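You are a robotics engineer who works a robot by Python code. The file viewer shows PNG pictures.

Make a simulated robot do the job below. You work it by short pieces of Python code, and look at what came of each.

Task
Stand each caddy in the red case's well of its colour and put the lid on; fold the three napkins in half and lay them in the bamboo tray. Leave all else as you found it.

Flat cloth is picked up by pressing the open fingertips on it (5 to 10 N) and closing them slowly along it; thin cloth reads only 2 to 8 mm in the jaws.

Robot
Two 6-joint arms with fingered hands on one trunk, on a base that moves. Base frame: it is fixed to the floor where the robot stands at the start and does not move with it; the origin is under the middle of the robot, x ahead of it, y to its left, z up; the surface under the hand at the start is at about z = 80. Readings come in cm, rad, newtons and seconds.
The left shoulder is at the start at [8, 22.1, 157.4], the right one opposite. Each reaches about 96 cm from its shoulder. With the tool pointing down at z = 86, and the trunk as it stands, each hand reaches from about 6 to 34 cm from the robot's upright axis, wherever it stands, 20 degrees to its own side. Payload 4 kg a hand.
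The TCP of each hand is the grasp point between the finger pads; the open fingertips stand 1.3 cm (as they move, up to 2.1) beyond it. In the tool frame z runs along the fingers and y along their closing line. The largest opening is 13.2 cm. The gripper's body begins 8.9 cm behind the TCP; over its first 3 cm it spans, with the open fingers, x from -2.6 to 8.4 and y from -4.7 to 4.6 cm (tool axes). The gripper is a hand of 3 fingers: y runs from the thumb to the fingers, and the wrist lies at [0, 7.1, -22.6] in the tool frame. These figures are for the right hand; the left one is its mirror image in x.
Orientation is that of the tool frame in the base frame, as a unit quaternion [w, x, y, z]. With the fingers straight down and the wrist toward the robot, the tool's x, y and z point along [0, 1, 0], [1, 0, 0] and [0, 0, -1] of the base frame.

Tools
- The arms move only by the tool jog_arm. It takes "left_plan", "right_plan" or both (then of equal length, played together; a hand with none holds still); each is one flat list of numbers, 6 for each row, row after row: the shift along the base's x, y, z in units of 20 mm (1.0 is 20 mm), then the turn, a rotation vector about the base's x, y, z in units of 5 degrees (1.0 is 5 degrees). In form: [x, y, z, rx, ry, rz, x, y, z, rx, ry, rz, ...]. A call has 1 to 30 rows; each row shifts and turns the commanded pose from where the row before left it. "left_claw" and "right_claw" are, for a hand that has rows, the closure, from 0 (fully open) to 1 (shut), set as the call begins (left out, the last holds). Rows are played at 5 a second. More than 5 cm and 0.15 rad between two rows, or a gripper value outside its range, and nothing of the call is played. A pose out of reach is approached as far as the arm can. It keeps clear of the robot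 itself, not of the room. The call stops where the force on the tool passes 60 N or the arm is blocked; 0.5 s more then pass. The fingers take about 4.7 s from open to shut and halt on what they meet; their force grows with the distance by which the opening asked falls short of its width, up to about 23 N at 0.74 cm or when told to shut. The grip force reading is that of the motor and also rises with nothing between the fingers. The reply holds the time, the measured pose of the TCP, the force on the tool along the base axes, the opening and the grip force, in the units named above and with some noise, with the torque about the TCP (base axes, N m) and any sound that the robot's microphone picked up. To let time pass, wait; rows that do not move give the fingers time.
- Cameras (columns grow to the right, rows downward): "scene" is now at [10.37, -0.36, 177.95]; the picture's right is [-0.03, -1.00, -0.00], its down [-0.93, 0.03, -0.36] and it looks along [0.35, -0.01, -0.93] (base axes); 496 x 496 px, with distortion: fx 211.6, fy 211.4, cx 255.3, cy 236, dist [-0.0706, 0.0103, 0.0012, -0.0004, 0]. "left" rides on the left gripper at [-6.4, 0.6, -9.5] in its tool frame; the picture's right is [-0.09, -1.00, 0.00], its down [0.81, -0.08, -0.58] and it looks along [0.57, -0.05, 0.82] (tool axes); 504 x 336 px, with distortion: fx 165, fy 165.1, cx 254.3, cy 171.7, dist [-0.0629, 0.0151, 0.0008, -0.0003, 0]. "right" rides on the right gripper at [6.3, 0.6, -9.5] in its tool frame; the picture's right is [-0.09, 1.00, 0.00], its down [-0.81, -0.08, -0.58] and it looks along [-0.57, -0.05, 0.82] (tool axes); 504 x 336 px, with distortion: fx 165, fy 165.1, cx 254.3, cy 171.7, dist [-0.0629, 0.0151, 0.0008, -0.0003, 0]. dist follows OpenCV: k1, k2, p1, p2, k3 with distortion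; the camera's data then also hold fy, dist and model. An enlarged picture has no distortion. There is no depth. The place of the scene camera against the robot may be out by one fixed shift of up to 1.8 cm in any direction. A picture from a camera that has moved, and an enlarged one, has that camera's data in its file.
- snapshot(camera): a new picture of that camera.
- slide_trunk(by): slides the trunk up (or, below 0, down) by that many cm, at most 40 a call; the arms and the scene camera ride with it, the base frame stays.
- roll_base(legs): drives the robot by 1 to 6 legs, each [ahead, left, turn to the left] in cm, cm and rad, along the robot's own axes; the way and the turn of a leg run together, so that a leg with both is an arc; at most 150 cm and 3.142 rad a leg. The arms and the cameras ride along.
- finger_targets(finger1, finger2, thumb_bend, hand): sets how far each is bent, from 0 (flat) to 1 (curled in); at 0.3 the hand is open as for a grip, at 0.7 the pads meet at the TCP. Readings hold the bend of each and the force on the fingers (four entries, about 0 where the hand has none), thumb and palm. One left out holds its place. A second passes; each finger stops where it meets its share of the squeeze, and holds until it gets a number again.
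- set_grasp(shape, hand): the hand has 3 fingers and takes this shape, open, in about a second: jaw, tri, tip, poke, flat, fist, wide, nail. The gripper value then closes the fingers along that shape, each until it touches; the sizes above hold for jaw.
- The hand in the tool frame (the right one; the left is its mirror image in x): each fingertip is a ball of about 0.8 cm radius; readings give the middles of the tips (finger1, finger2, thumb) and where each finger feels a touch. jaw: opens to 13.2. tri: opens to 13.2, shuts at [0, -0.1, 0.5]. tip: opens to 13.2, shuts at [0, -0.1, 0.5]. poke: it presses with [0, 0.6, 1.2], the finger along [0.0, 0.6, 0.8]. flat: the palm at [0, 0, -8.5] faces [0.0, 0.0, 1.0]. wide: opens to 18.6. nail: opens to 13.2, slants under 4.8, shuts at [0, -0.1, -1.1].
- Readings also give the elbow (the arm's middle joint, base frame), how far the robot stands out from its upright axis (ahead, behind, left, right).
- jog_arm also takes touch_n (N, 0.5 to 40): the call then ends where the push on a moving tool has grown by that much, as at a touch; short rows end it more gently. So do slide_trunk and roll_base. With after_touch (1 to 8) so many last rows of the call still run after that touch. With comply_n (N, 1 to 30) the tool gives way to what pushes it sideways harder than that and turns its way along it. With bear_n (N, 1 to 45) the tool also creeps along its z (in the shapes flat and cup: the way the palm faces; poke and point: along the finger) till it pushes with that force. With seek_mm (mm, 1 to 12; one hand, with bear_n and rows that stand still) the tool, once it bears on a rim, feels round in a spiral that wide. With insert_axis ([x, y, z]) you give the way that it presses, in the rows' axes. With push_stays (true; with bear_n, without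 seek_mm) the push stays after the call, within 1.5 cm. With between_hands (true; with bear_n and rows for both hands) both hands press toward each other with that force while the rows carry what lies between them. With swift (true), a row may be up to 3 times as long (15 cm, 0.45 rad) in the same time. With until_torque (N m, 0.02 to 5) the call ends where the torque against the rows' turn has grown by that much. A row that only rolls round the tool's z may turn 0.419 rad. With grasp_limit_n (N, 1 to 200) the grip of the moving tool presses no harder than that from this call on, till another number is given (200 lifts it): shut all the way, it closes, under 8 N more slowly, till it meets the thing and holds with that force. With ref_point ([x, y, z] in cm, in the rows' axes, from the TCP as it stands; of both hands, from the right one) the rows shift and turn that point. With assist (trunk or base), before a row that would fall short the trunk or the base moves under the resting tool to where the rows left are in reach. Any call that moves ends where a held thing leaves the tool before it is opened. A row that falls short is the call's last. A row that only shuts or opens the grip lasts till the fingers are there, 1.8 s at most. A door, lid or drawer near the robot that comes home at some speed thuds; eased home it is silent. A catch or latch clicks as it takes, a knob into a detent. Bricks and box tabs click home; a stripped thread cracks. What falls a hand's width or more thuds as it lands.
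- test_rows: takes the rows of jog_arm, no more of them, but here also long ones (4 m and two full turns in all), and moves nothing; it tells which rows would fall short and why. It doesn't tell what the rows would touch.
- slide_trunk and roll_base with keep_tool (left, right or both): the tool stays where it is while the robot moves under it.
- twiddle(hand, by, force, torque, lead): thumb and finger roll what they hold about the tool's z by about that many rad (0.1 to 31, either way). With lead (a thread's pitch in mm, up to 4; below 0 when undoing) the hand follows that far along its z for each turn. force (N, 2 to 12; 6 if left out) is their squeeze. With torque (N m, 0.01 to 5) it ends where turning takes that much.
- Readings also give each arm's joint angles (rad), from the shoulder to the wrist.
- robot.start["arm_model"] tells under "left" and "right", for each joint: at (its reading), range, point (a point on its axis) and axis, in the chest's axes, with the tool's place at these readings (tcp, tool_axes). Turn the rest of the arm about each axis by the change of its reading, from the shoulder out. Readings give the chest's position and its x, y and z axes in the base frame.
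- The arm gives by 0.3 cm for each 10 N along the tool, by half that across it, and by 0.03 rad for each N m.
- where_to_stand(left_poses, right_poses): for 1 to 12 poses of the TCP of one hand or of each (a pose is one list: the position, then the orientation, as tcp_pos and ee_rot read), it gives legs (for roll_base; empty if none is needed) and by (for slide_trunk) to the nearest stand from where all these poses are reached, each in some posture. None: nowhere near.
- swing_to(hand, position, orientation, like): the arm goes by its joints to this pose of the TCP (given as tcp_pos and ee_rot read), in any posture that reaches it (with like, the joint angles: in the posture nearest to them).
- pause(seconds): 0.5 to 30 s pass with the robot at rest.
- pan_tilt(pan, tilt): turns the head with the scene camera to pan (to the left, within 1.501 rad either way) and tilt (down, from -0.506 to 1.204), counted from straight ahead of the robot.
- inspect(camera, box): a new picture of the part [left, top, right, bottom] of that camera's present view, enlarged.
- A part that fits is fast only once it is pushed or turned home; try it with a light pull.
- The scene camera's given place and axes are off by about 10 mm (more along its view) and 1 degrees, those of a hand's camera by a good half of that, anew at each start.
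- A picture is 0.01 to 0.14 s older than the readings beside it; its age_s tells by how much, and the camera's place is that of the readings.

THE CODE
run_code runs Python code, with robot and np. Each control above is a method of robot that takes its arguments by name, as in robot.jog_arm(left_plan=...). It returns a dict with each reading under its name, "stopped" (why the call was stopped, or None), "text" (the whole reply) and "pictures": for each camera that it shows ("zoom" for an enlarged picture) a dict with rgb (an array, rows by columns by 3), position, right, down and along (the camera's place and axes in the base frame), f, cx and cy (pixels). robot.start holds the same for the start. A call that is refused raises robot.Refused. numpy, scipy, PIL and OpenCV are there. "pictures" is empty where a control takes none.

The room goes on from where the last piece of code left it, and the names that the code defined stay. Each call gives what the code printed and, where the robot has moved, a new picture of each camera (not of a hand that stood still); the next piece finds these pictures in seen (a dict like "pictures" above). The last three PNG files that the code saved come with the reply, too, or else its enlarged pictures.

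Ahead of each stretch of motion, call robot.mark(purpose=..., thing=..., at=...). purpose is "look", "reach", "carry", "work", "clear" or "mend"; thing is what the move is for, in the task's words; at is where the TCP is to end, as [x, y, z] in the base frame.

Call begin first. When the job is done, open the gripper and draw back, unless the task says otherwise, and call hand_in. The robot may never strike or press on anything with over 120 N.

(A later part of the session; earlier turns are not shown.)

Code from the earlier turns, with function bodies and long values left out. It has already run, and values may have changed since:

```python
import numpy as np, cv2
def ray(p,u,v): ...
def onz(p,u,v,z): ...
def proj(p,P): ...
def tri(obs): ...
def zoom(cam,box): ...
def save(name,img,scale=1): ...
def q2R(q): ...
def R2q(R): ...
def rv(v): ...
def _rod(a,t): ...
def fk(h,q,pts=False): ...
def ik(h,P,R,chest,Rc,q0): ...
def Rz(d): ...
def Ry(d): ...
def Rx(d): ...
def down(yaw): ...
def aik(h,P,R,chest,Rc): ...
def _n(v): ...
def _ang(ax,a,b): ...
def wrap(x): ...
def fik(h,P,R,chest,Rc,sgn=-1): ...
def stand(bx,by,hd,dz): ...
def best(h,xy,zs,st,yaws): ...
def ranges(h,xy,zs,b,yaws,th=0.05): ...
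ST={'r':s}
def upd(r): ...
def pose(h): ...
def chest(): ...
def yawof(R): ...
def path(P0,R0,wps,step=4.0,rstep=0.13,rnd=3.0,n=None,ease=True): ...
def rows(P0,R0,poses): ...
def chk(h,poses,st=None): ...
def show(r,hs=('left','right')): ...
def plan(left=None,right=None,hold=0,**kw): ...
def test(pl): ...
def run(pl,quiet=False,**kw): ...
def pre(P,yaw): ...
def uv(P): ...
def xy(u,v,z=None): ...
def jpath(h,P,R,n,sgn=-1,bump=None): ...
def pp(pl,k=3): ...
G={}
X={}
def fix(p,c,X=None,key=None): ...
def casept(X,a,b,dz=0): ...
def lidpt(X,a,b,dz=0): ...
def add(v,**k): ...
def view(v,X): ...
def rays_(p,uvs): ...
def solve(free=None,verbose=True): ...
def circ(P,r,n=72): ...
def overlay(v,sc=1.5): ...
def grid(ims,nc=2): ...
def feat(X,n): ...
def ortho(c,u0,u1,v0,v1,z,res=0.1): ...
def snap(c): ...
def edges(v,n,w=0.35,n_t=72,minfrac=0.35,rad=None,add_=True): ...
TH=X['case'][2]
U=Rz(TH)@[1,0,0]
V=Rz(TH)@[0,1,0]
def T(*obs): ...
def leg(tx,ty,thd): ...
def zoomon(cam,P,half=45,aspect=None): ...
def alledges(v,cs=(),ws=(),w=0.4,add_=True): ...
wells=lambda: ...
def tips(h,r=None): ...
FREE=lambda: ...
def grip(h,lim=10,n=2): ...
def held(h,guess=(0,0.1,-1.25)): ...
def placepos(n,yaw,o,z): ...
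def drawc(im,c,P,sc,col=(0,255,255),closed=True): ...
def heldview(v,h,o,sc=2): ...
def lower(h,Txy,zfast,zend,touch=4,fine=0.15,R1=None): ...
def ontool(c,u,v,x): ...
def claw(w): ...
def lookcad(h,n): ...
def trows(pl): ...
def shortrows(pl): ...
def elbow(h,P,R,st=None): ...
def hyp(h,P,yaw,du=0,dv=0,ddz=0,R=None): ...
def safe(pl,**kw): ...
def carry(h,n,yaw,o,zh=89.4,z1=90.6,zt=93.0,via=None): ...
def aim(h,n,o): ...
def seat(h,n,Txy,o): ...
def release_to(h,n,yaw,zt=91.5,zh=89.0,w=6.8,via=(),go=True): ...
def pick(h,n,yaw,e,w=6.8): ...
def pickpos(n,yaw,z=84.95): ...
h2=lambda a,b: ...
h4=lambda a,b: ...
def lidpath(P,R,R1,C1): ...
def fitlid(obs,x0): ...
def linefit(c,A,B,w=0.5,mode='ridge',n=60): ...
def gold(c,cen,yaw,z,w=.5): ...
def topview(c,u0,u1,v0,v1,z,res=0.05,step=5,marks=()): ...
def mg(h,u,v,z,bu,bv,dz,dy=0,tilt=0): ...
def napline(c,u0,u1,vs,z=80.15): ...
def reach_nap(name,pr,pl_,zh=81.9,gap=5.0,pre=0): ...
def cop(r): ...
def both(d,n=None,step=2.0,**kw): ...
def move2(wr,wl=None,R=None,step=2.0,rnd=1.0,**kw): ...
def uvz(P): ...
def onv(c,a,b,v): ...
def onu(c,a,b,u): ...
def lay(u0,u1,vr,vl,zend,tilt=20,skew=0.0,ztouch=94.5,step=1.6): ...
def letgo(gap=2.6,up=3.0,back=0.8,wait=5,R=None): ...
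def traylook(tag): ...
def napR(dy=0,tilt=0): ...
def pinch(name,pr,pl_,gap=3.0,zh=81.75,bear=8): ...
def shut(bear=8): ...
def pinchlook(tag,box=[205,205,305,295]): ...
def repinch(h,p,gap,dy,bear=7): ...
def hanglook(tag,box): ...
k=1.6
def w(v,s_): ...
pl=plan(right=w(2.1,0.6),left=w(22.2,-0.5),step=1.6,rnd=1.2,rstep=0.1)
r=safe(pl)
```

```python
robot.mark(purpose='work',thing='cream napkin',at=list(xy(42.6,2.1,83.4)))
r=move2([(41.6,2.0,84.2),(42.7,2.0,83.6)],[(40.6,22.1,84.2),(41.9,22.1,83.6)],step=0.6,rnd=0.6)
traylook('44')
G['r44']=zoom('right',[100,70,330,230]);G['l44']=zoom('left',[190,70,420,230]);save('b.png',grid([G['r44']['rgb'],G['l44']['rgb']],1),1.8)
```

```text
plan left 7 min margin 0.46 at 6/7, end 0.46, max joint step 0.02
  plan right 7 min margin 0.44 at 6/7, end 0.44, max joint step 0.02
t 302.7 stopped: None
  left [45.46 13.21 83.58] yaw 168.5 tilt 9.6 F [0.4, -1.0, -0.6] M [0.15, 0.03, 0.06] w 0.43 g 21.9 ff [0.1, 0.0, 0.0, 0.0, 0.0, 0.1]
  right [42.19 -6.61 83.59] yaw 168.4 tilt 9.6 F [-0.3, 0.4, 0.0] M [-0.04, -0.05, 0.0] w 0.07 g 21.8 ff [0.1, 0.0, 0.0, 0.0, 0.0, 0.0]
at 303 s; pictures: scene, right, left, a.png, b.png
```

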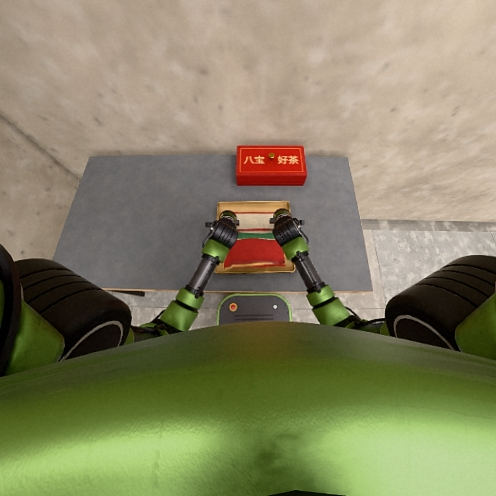

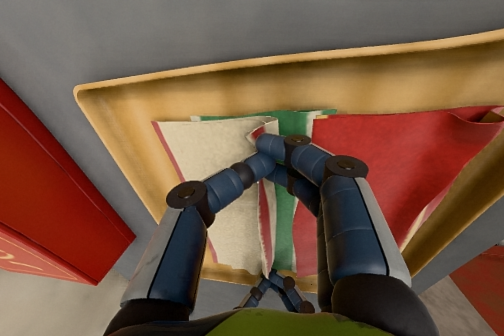

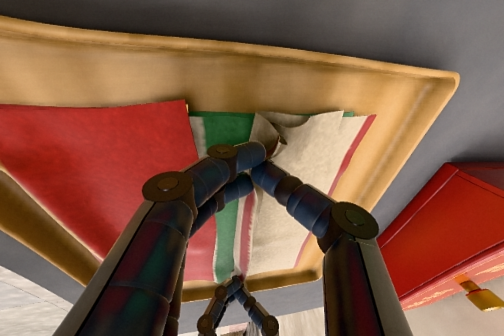

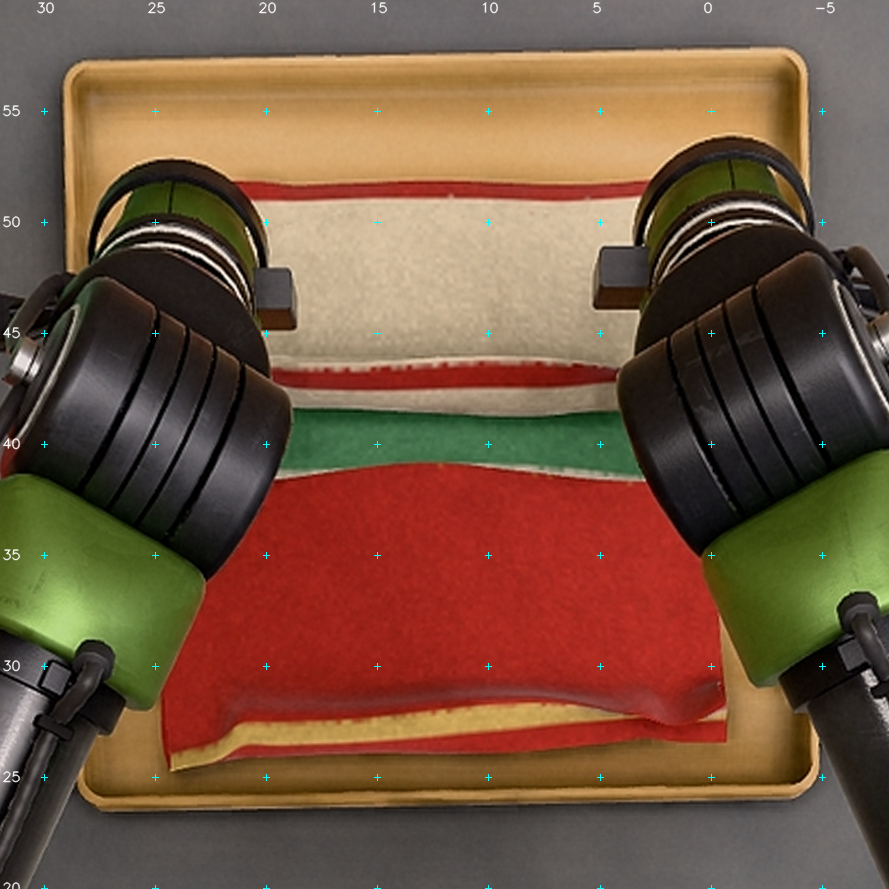

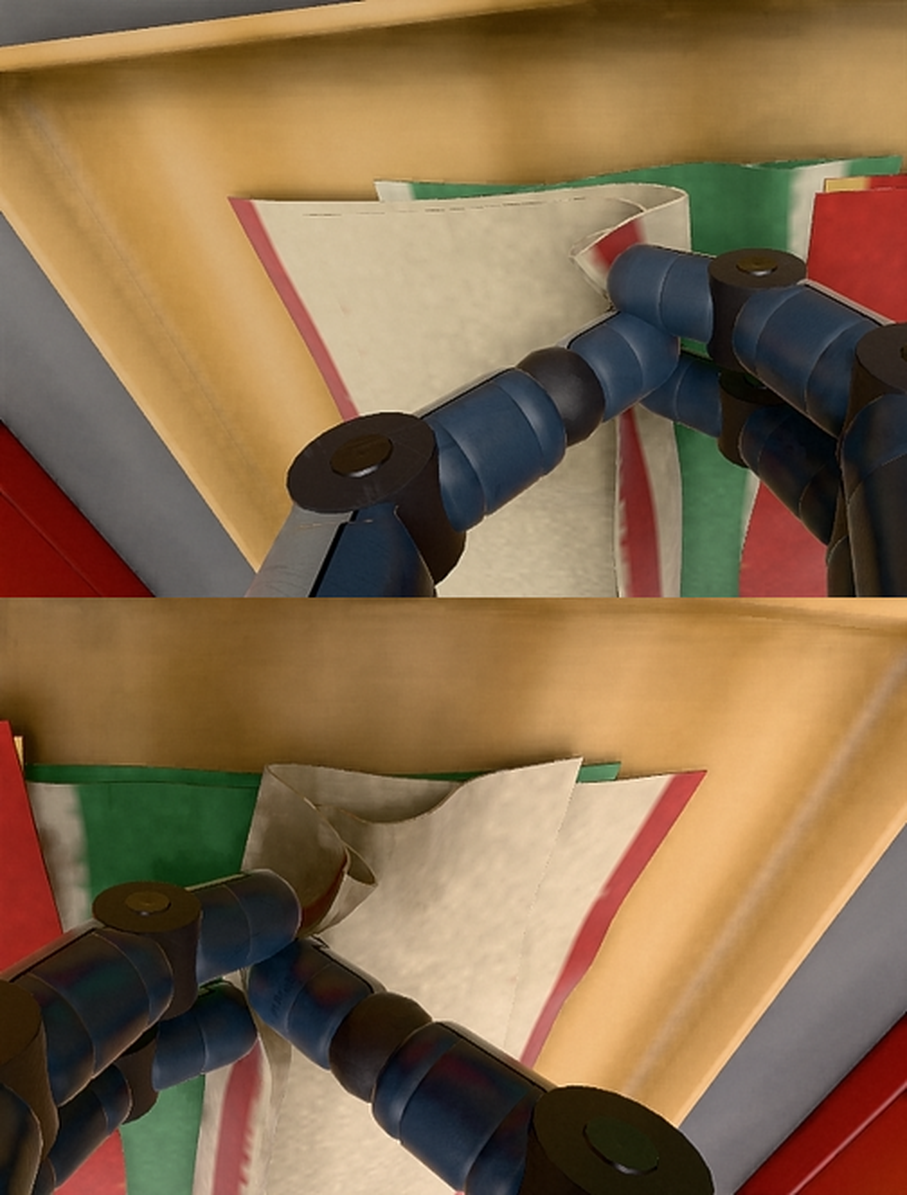

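```python
robot.mark(purpose='mend',thing='cream napkin',at=list(xy(53,2.0,92)))
r=move2([(48,2.0,88.3),(53.3,2.0,92.0)],[(47,22.1,88.3),(52.3,22.1,92.0)],R=napR(0,3),step=1.2,rnd=1.0)
G['r45']=zoom('right',[200,70,320,170]);G['l45']=zoom('left',[200,70,320,170]);G['s45']=zoom('scene',[210,165,300,255])
save('a.png',G['s45']['rgb'],1.6);save('b.png',grid([G['r45']['rgb'],G['l45']['rgb']],1),1.8)
```

```text
plan left 15 min margin 0.17 at 14/15, end 0.17, max joint step 0.04
  plan right 15 min margin 0.16 at 14/15, end 0.16, max joint step 0.04
t 306.8 stopped: None
  left [55.68 11.24 91.98] yaw 168.6 tilt 2.5 F [0.4, -0.8, -1.2] M [0.1, 0.04, 0.04] w 0.43 g 22.1 ff [0.0, 0.0, 0.0, 0.0, 0.0, 0.0]
  right [52.67 -8.68 91.99] yaw 168.3 tilt 2.4 F [0.0, -0.3, -0.3] M [0.06, -0.03, 0.02] w 0.07 g 22.3 ff [0.1, 0.0, 0.1, 0.1, 0.0, 0.0]
at 307 s; pictures: scene, right, left, a.png, b.png
```

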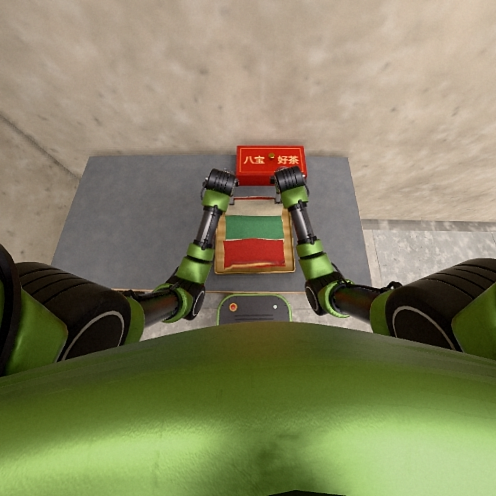

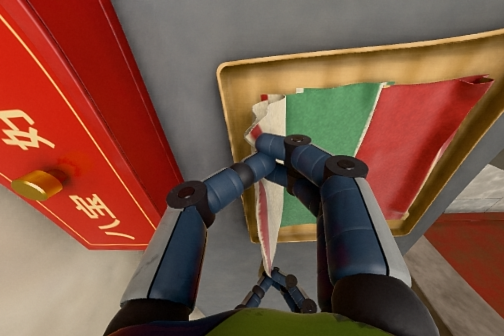

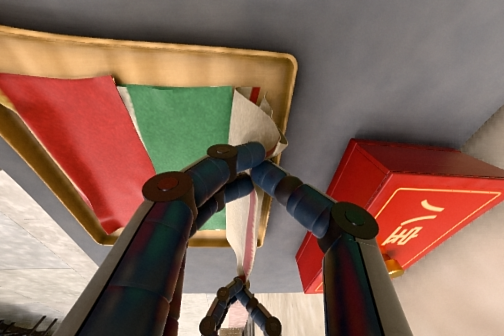

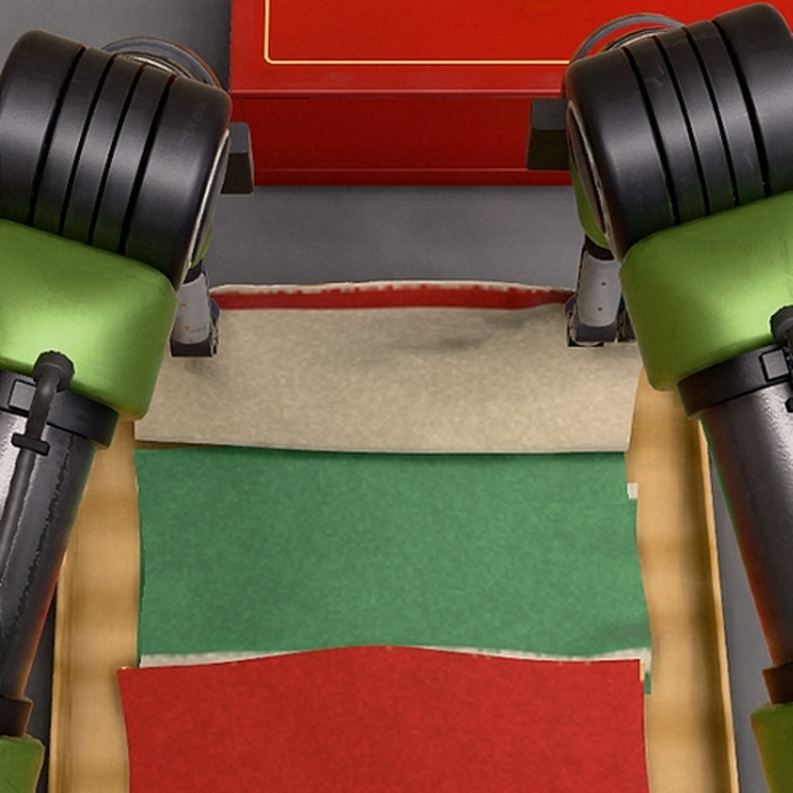

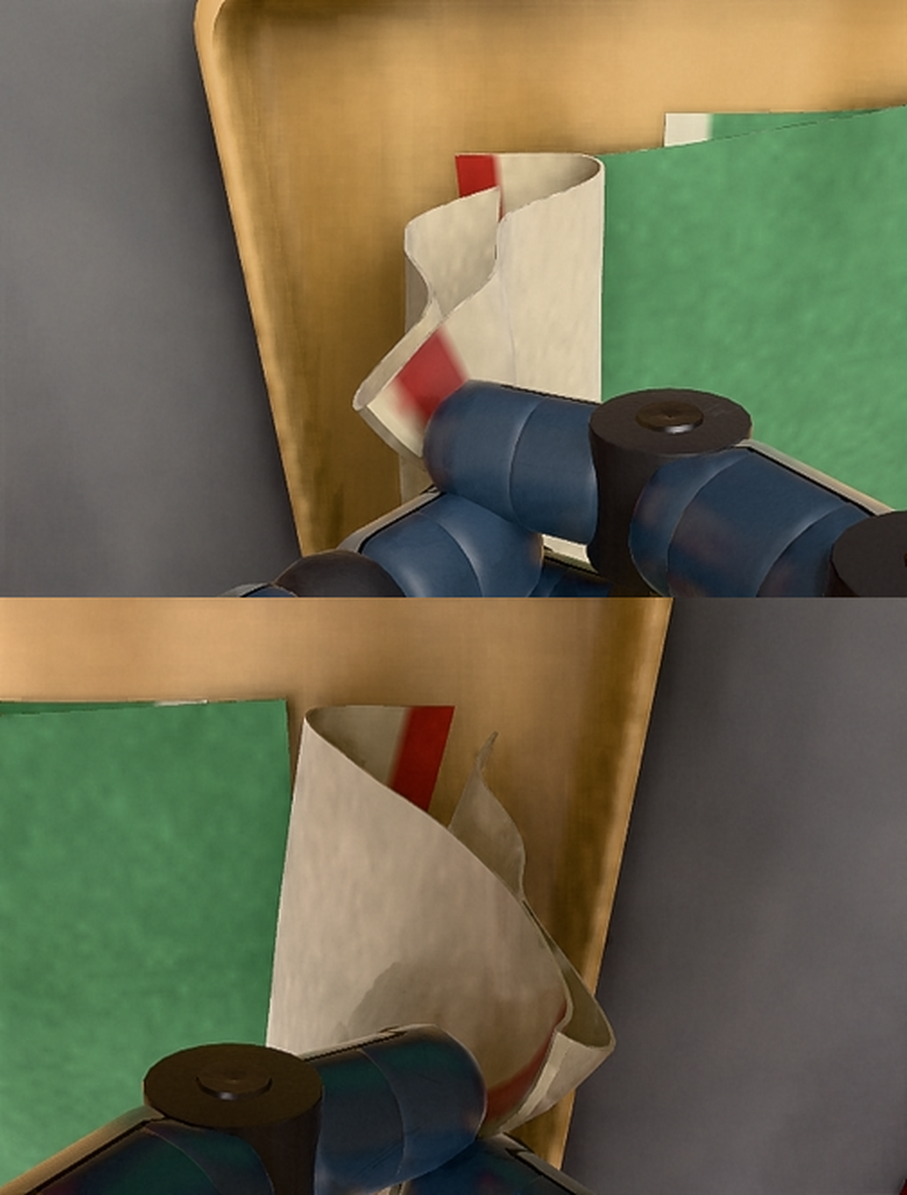

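```python
print(uv(pose('right')[0]),pose('right')[0],uv(pose('left')[0]),pose('left')[0])
traylook('c9')
```

```text
[53.34  2.03] [52.67 -8.68 91.99] [52.31 22.15] [55.68 11.24 91.98]
at 307 s; pictures: a.png, b.png
```

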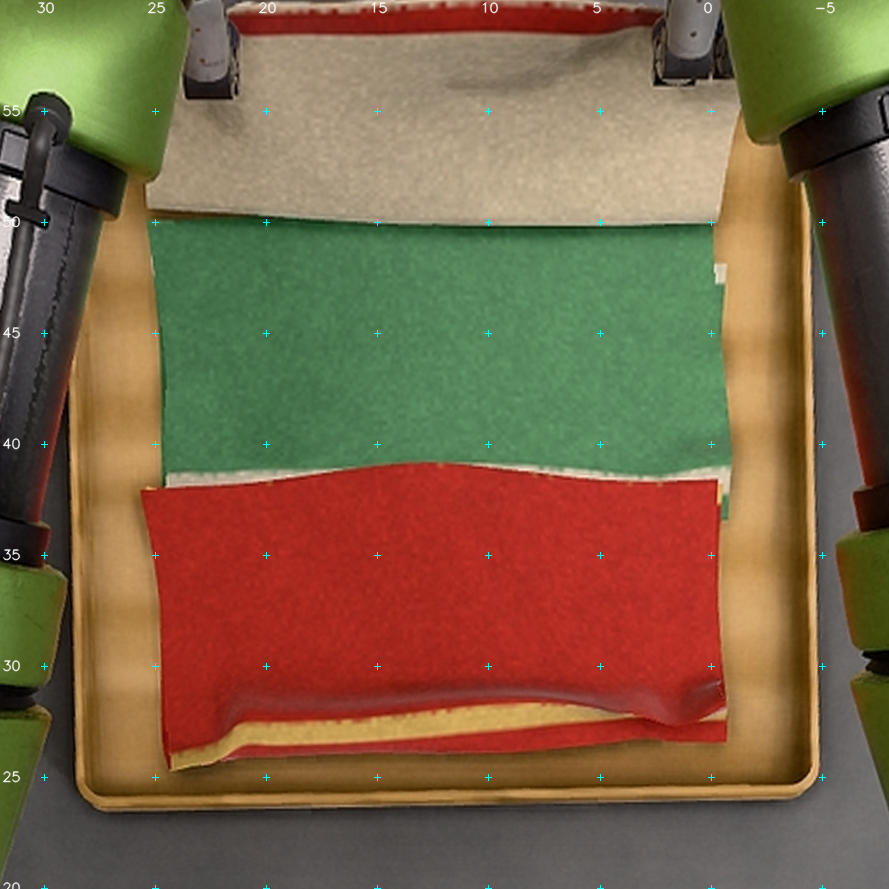

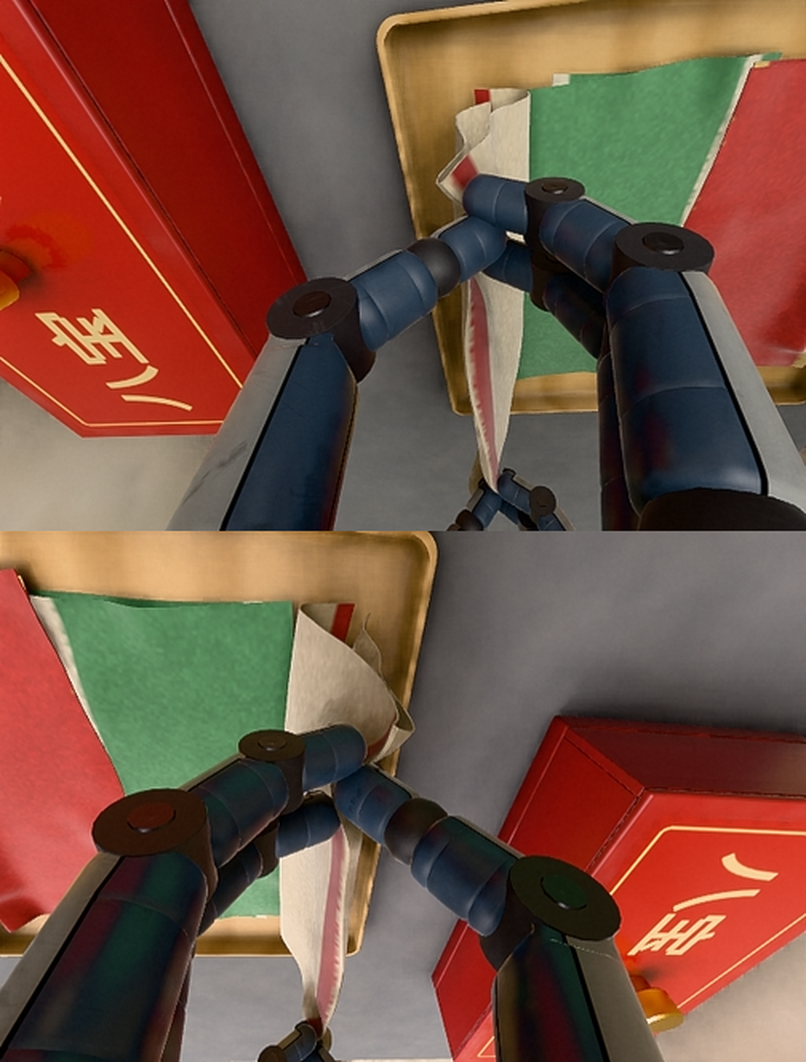

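```python
robot.mark(purpose='carry',thing='cream napkin',at=[float(x) for x in xy(43.3,2.0,83.1)])
r=move2([(52.2,2.0,91.4),(48.8,2.0,88.0)],[(51.2,22.1,91.4),(47.8,22.1,88.0)],R=napR(0,7),step=1.2)
show(r)
traylook('c10')
```

```text
plan left 7 min margin 0.18 at 0/7, end 0.27, max joint step 0.06
  plan right 7 min margin 0.17 at 0/7, end 0.26, max joint step 0.06
t 309.8 stopped: None
  left [51.25 12.14 88.01] yaw 168.5 tilt 6.3 F [0.8, -0.6, -0.5] M [0.09, 0.1, 0.03] w 0.43 g 22.2 ff [0.0, 0.1, 0.0, 0.1, 0.0, 0.0]
  right [48.19 -7.76 88.04] yaw 168.4 tilt 6.7 F [0.0, -0.3, 0.3] M [0.08, -0.01, 0.05] w 0.07 g 22.3 ff [0.0, 0.0, 0.0, 0.1, 0.0, 0.0]
t 309.8 stopped: None
  left [51.25 12.14 88.01] yaw 168.5 tilt 6.3 F [0.8, -0.6, -0.5] M [0.09, 0.1, 0.03] w 0.43 g 22.2 ff [0.0, 0.1, 0.0, 0.1, 0.0, 0.0]
  right [48.19 -7.76 88.04] yaw 168.4 tilt 6.7 F [0.0, -0.3, 0.3] M [0.08, -0.01, 0.05] w 0.07 g 22.3 ff [0.0, 0.0, 0.0, 0.1, 0.0, 0.0]
at 310 s; pictures: scene, right, left, a.png, b.png
```

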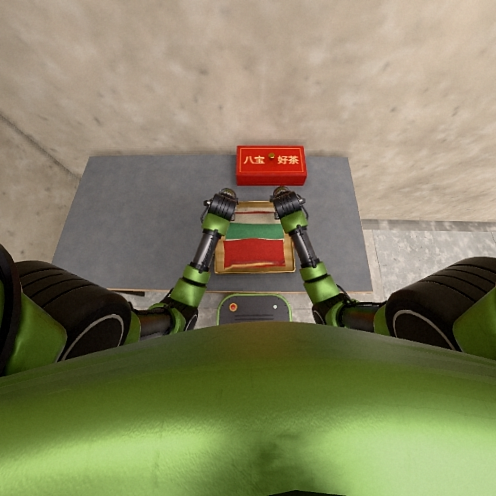

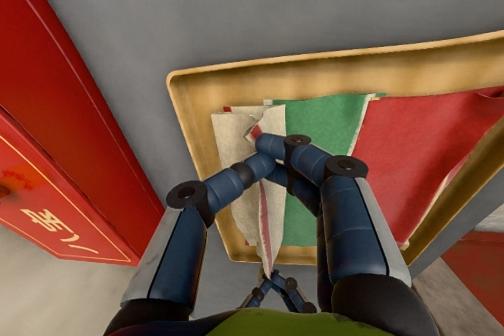

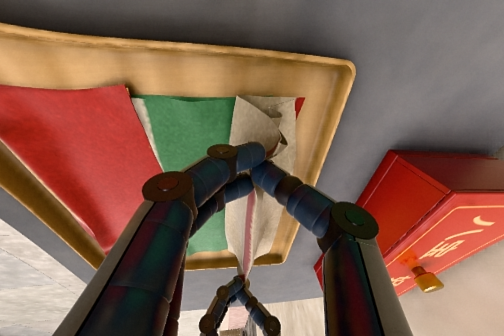

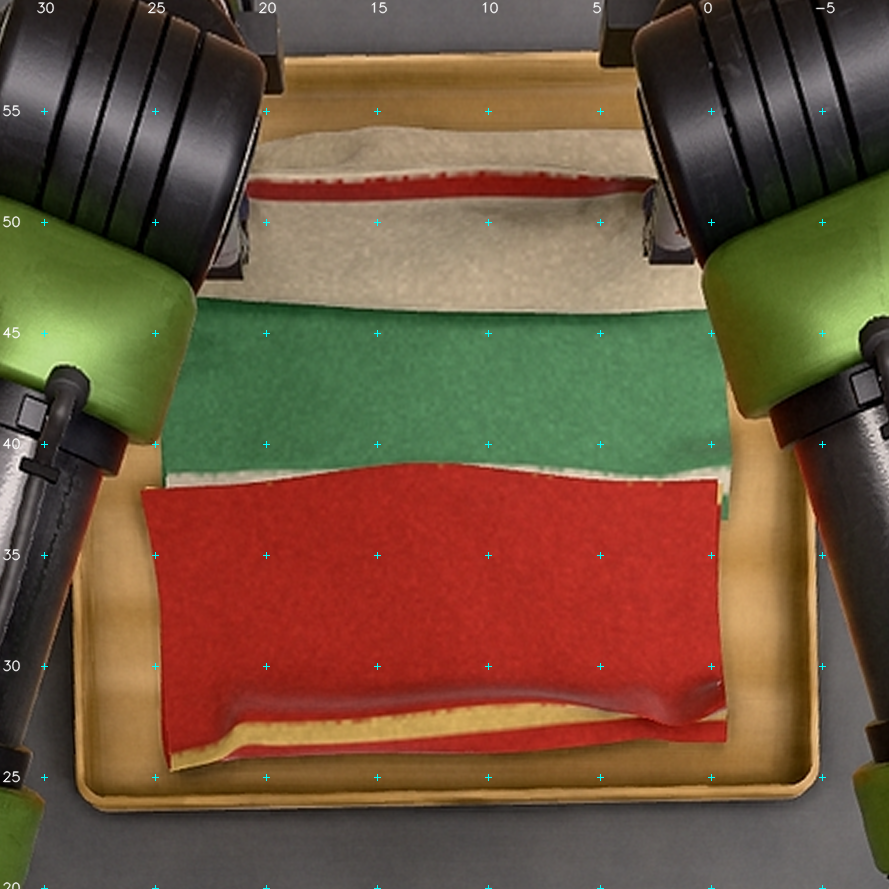

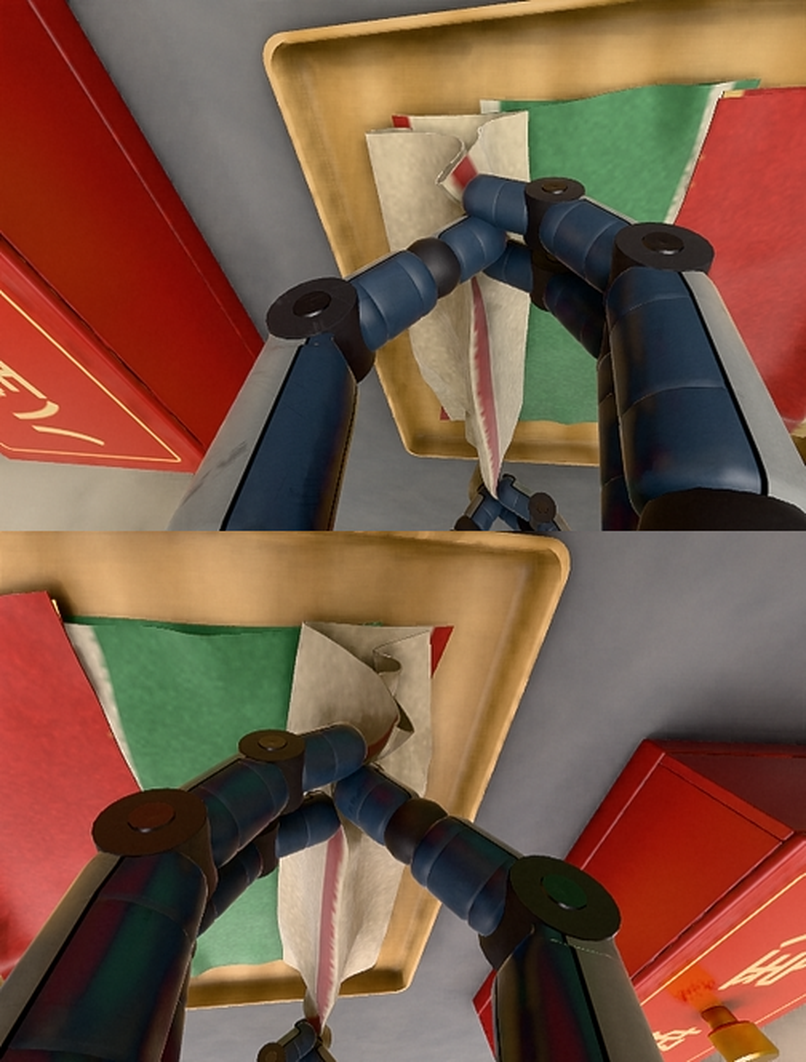

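```python
r=move2([(43.0,2.0,83.1)],[(41.7,22.1,83.1)],R=napR(0,10),step=1.2)
show(r)
traylook('c11')
```

```text
plan left 9 min margin 0.28 at 0/9, end 0.47, max joint step 0.03
  plan right 9 min margin 0.27 at 0/9, end 0.44, max joint step 0.03
t 312.1 stopped: None
  left [45.32 13.29 83.09] yaw 168.4 tilt 9.5 F [1.0, -1.3, -0.2] M [0.2, 0.15, 0.08] w 0.41 g 21.4 ff [0.0, 0.0, 0.0, 0.0, 0.1, 0.0]
  right [42.51 -6.62 83.07] yaw 168.7 tilt 9.1 F [-0.6, -0.3, 0.3] M [0.06, -0.12, 0.03] w 0.07 g 22.1 ff [0.0, 0.1, 0.0, 0.0, 0.0, 0.0]
t 312.1 stopped: None
  left [45.32 13.29 83.09] yaw 168.4 tilt 9.5 F [1.0, -1.3, -0.2] M [0.2, 0.15, 0.08] w 0.41 g 21.4 ff [0.0, 0.0, 0.0, 0.0, 0.1, 0.0]
  right [42.51 -6.62 83.07] yaw 168.7 tilt 9.1 F [-0.6, -0.3, 0.3] M [0.06, -0.12, 0.03] w 0.07 g 22.1 ff [0.0, 0.1, 0.0, 0.0, 0.0, 0.0]
at 312 s; pictures: scene, right, left, a.png, b.png
```

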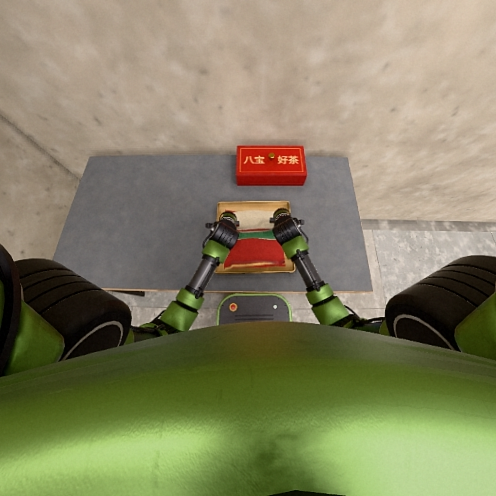

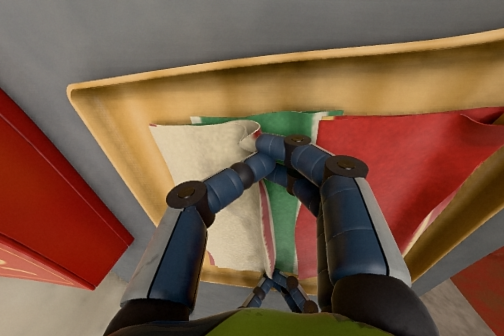

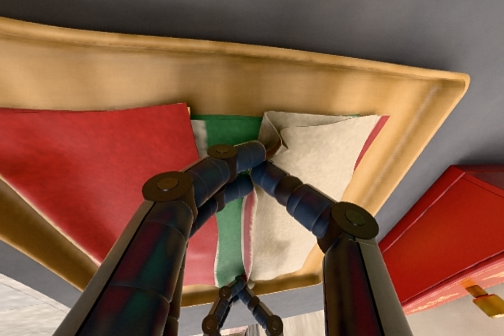

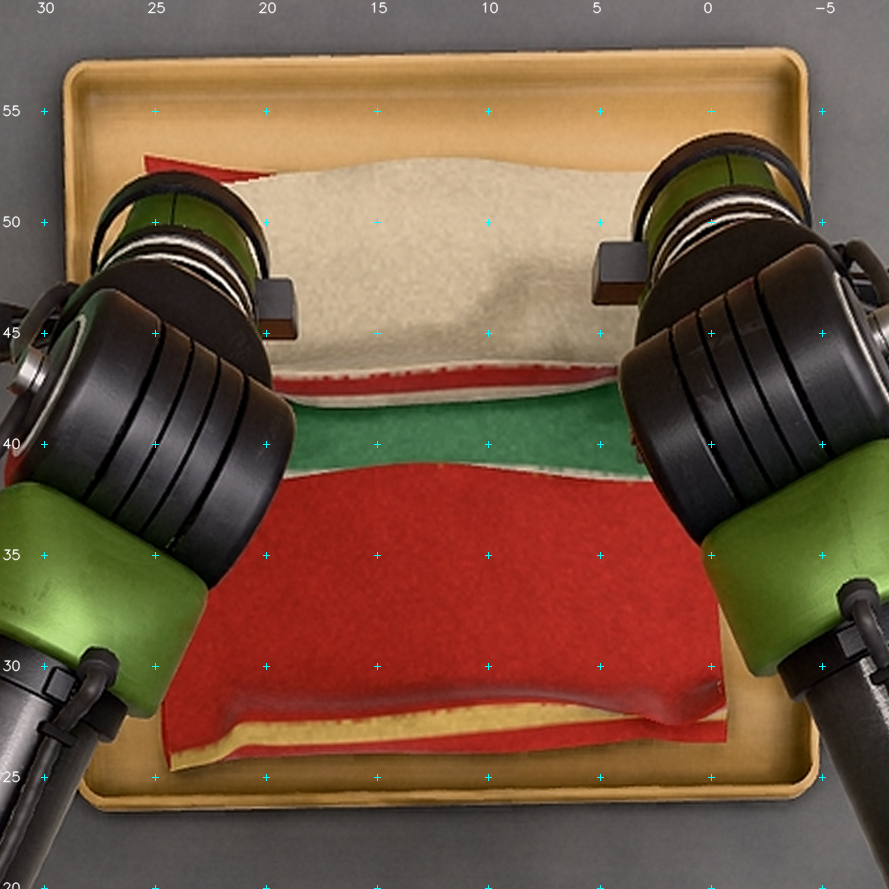

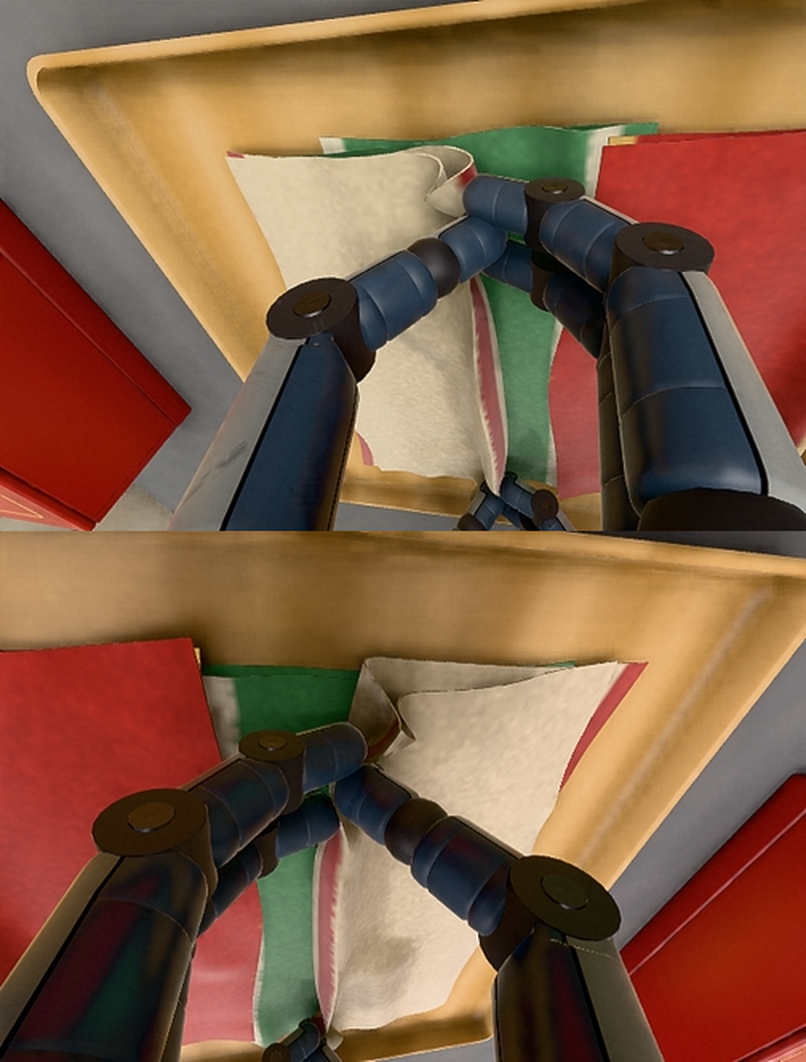

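```python
robot.mark(purpose='clear',thing='cream napkin',at=[float(x) for x in xy(41.6,2.0,87.8)])
pl={}
for h in ('left','right'):
    P,R_=pose(h)
    pl[h]=[(P-U*0.2*(i+1)+[0,0,0.04*min(i+1,4)],R_) for i in range(5)]
    pl[h]+=path(*pl[h][-1],[(P+[0,0,4.7]-U*1.6,None)],n=5)
r=run(pl,left_claw=claw(2.8),right_claw=claw(2.8))
traylook('c12')
```

```text
t 314.7 stopped: None
  left [43.69 13.66 87.82] yaw 168.4 tilt 9.6 F [0.5, -0.7, -0.8] M [0.12, 0.05, 0.03] w 2.72 g 0.1 ff [0.1, 0.1, 0.0, 0.1, 0.0, 0.0]
  right [40.93 -6.26 87.77] yaw 168.6 tilt 9.2 F [-0.1, 0.1, -0.7] M [-0.01, -0.08, 0.01] w 2.66 g 0.1 ff [0.0, 0.0, 0.1, 0.0, 0.0, 0.0]
at 315 s; pictures: scene, right, left, a.png, b.png
```

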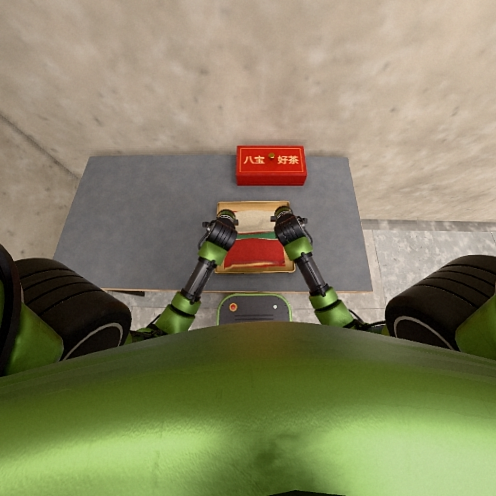

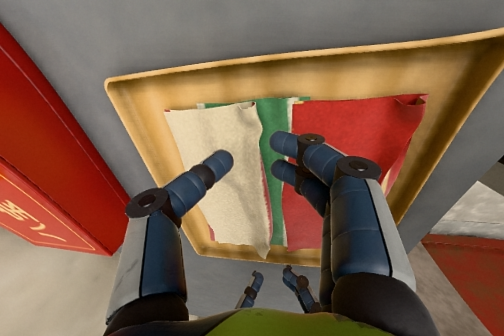

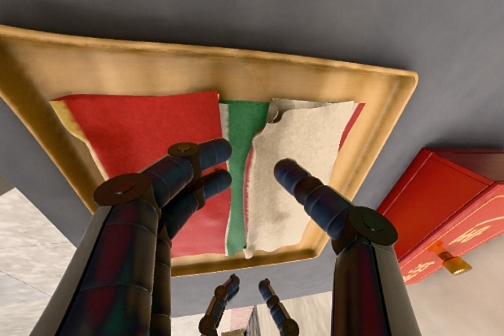

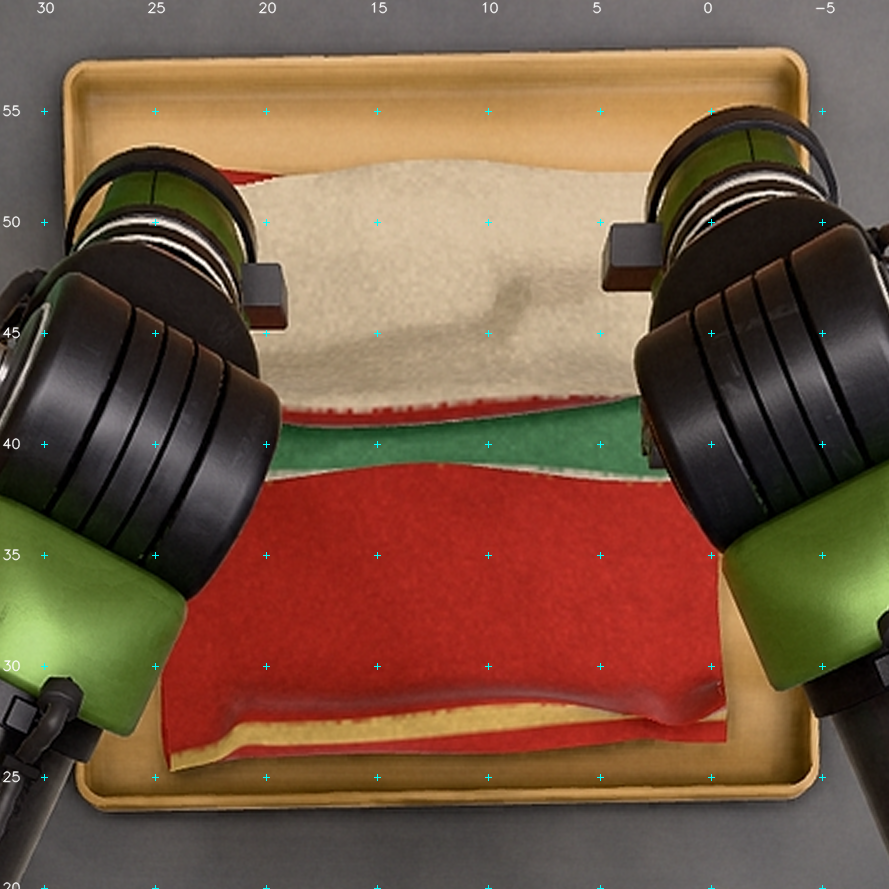

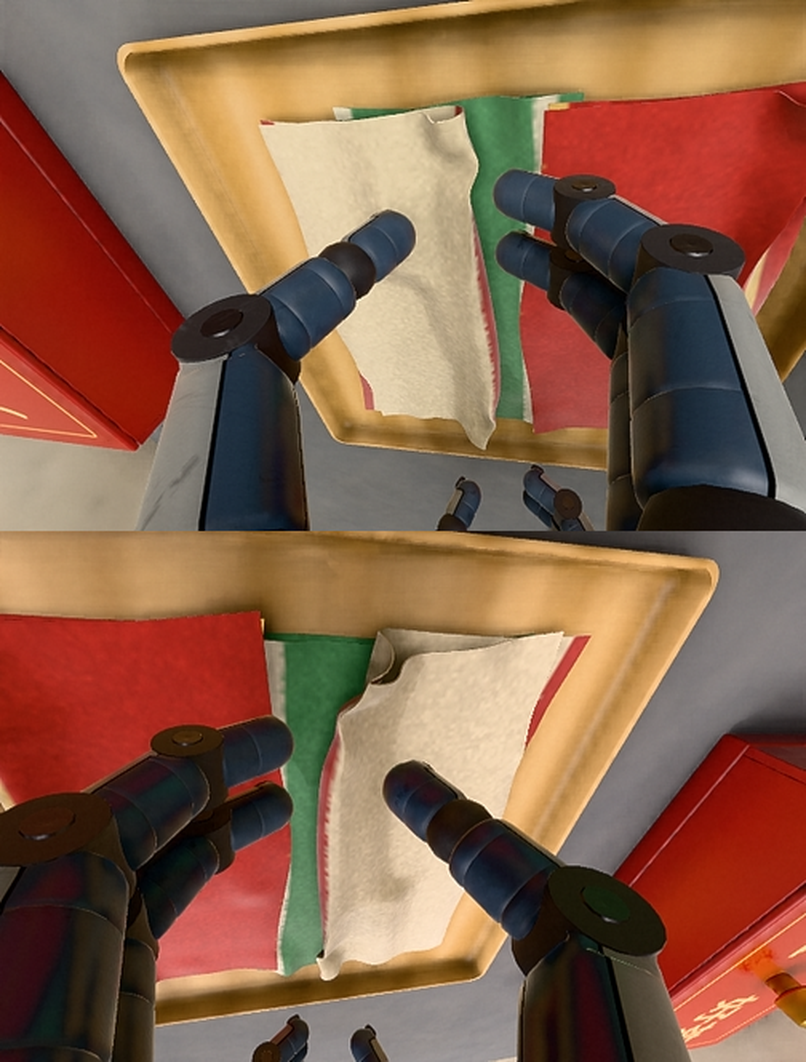

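```python
G['r13']=zoom('right',[200,200,320,290]);G['l13']=zoom('left',[220,80,340,170])
G['r14']=zoom('right',[190,80,310,170]);G['l14']=zoom('left',[200,195,320,285])
print(G['r13']['rgb'].shape)
save('a.png',grid([G['r13']['rgb'],G['l13']['rgb'],G['r14']['rgb'],G['l14']['rgb']],2),1.0)
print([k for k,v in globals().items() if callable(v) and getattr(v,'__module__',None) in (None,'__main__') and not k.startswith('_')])
```

```text
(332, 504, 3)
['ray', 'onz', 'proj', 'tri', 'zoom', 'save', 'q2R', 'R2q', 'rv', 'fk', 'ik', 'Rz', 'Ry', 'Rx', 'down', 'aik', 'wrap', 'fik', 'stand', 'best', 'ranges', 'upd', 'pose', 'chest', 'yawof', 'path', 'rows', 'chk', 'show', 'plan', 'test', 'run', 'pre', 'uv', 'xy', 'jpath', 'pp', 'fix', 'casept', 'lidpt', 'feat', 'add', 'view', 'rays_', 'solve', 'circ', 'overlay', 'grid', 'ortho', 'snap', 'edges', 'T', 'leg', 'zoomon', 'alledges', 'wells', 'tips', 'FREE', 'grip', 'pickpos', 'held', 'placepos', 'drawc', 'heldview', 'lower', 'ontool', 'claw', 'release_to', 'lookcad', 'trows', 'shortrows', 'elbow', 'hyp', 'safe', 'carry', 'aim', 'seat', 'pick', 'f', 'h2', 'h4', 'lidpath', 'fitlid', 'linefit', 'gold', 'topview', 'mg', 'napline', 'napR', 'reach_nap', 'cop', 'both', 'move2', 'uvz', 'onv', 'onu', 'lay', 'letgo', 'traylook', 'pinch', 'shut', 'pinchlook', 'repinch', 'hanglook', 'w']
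at 315 s; pictures: a.png
```

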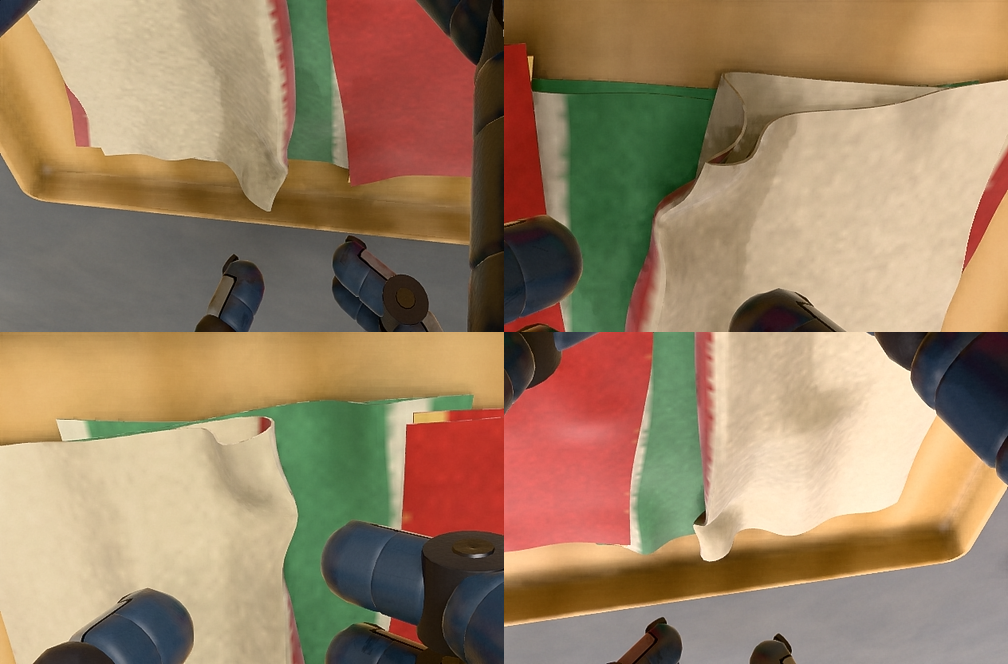

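```python
r13,l13,r14,l14=[view(k,X) for k in ('r13','l13','r14','l14')]
for pr,pl_ in [((269,210),(156,207)),((269,210),(204,163)),((287,170),(204,163))]:
    try:
        o=tri([(r13,*pr),(l13,*pl_)]);print(o)
    except Exception as e: print(e)
for v in (23,24,25): print(v,onv(r13,269,210,v))
for v in (0,0.5,1): print(v,onv(l14,208,228,v))
```

```text
(array([44.94, 14.33, 84.22]), [0.44, 0.44])
(array([45.68, 15.14, 83.87]), [0.04, 0.04])
(array([45.41, 14.66, 82.28]), [0.65, 0.65])
23 [41.6  23.   84.32]
24 [41.69 24.   83.84]
25 [41.78 25.   83.35]
0 [42.17 -0.   82.52]
0.5 [42.09  0.5  82.76]
1 [42.02  1.   83.01]
at 315 s; pictures: none, as the robot has not moved
```

```python
r=ST['r']
print([k for k in r.keys()])
for h in ('left','right'):
    try: print(h,[uvz(np.array(t)) for t in tips(h)],uvz(pose(h)[0]))
    except Exception as e: print(e)
R=napR(0,10);print(R)
for t in ([1.2,0.95,0.5],[-1.2,0.95,0.5],[0,-1.05,0.4]):
    d=R@np.array(t);print(np.round([d@U,d@V,d[2]],2))
```

```text
['stopped', 'text', 'clock', 'left_tcp_pos', 'left_ee_rot', 'left_wrist_force', 'left_moment', 'left_width', 'left_grasp_force', 'left_shape', 'left_bend', 'left_finger forces', 'left_fingertips', 'left_joint angles', 'left_elbow', 'right_tcp_pos', 'right_ee_rot', 'right_wrist_force', 'right_moment', 'right_width', 'right_grasp_force', 'right_shape', 'right_bend', 'right_finger forces', 'right_fingertips', 'right_joint angles', 'right_elbow', "left joints allow a turn about the tool's z of", "right joints allow a turn about the tool's z of", 'trunk travel left (down, up)', 'robot x, y, heading', 'stands out', 'chest position', 'chest axes', 'head pan, tilt', 'pictures']
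left [array([38.  , 23.4 , 86.98]), array([38.11, 20.97, 86.98]), array([42.4 , 22.16, 87.75])] [40.08 22.12 87.82]
right [array([39.3 ,  0.92, 86.92]), array([39.34,  3.23, 86.95]), array([43.6 ,  2.12, 87.66])] [41.36  2.05 87.77]
[[-0.2  -0.97  0.16]
 [-0.98  0.2  -0.03]
 [ 0.   -0.17 -0.99]]
[-0.85 -1.2  -0.65]
[-0.85  1.2  -0.65]
[ 1.1   0.   -0.22]
at 315 s; pictures: none, as the robot has not moved
```

```python
robot.mark(purpose='work',thing='cream napkin',at=[float(x) for x in xy(42.75,1.6,83.0)])
r=move2([(46.6,1.6,86.6),(46.7,1.6,84.0),(44.05,1.6,83.25),(42.75,1.6,83.0)],[(46.2,22.8,86.8),(46.4,22.8,84.3),(43.35,22.8,83.45),(42.05,22.8,83.0)],R=napR(0,10),step=1.4,rnd=1.0)
traylook('c15')
```

```text
plan left 12 min margin 0.32 at 5/12, end 0.44, max joint step 0.04
  plan right 12 min margin 0.33 at 4/12, end 0.43, max joint step 0.04
t 317.6 stopped: None
  left [45.78 13.96 82.99] yaw 168.4 tilt 9.5 F [0.7, -1.2, -0.3] M [0.2, 0.1, 0.06] w 2.72 g 0.0 ff [0.0, 0.0, 0.0, 0.0, 0.1, 0.1]
  right [42.2  -7.03 83.01] yaw 168.7 tilt 9.6 F [-0.1, 0.0, -0.4] M [0.0, -0.05, 0.02] w 2.66 g 0.0 ff [0.1, 0.0, 0.0, 0.0, 0.0, 0.0]
at 318 s; pictures: scene, right, left, a.png, b.png
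```

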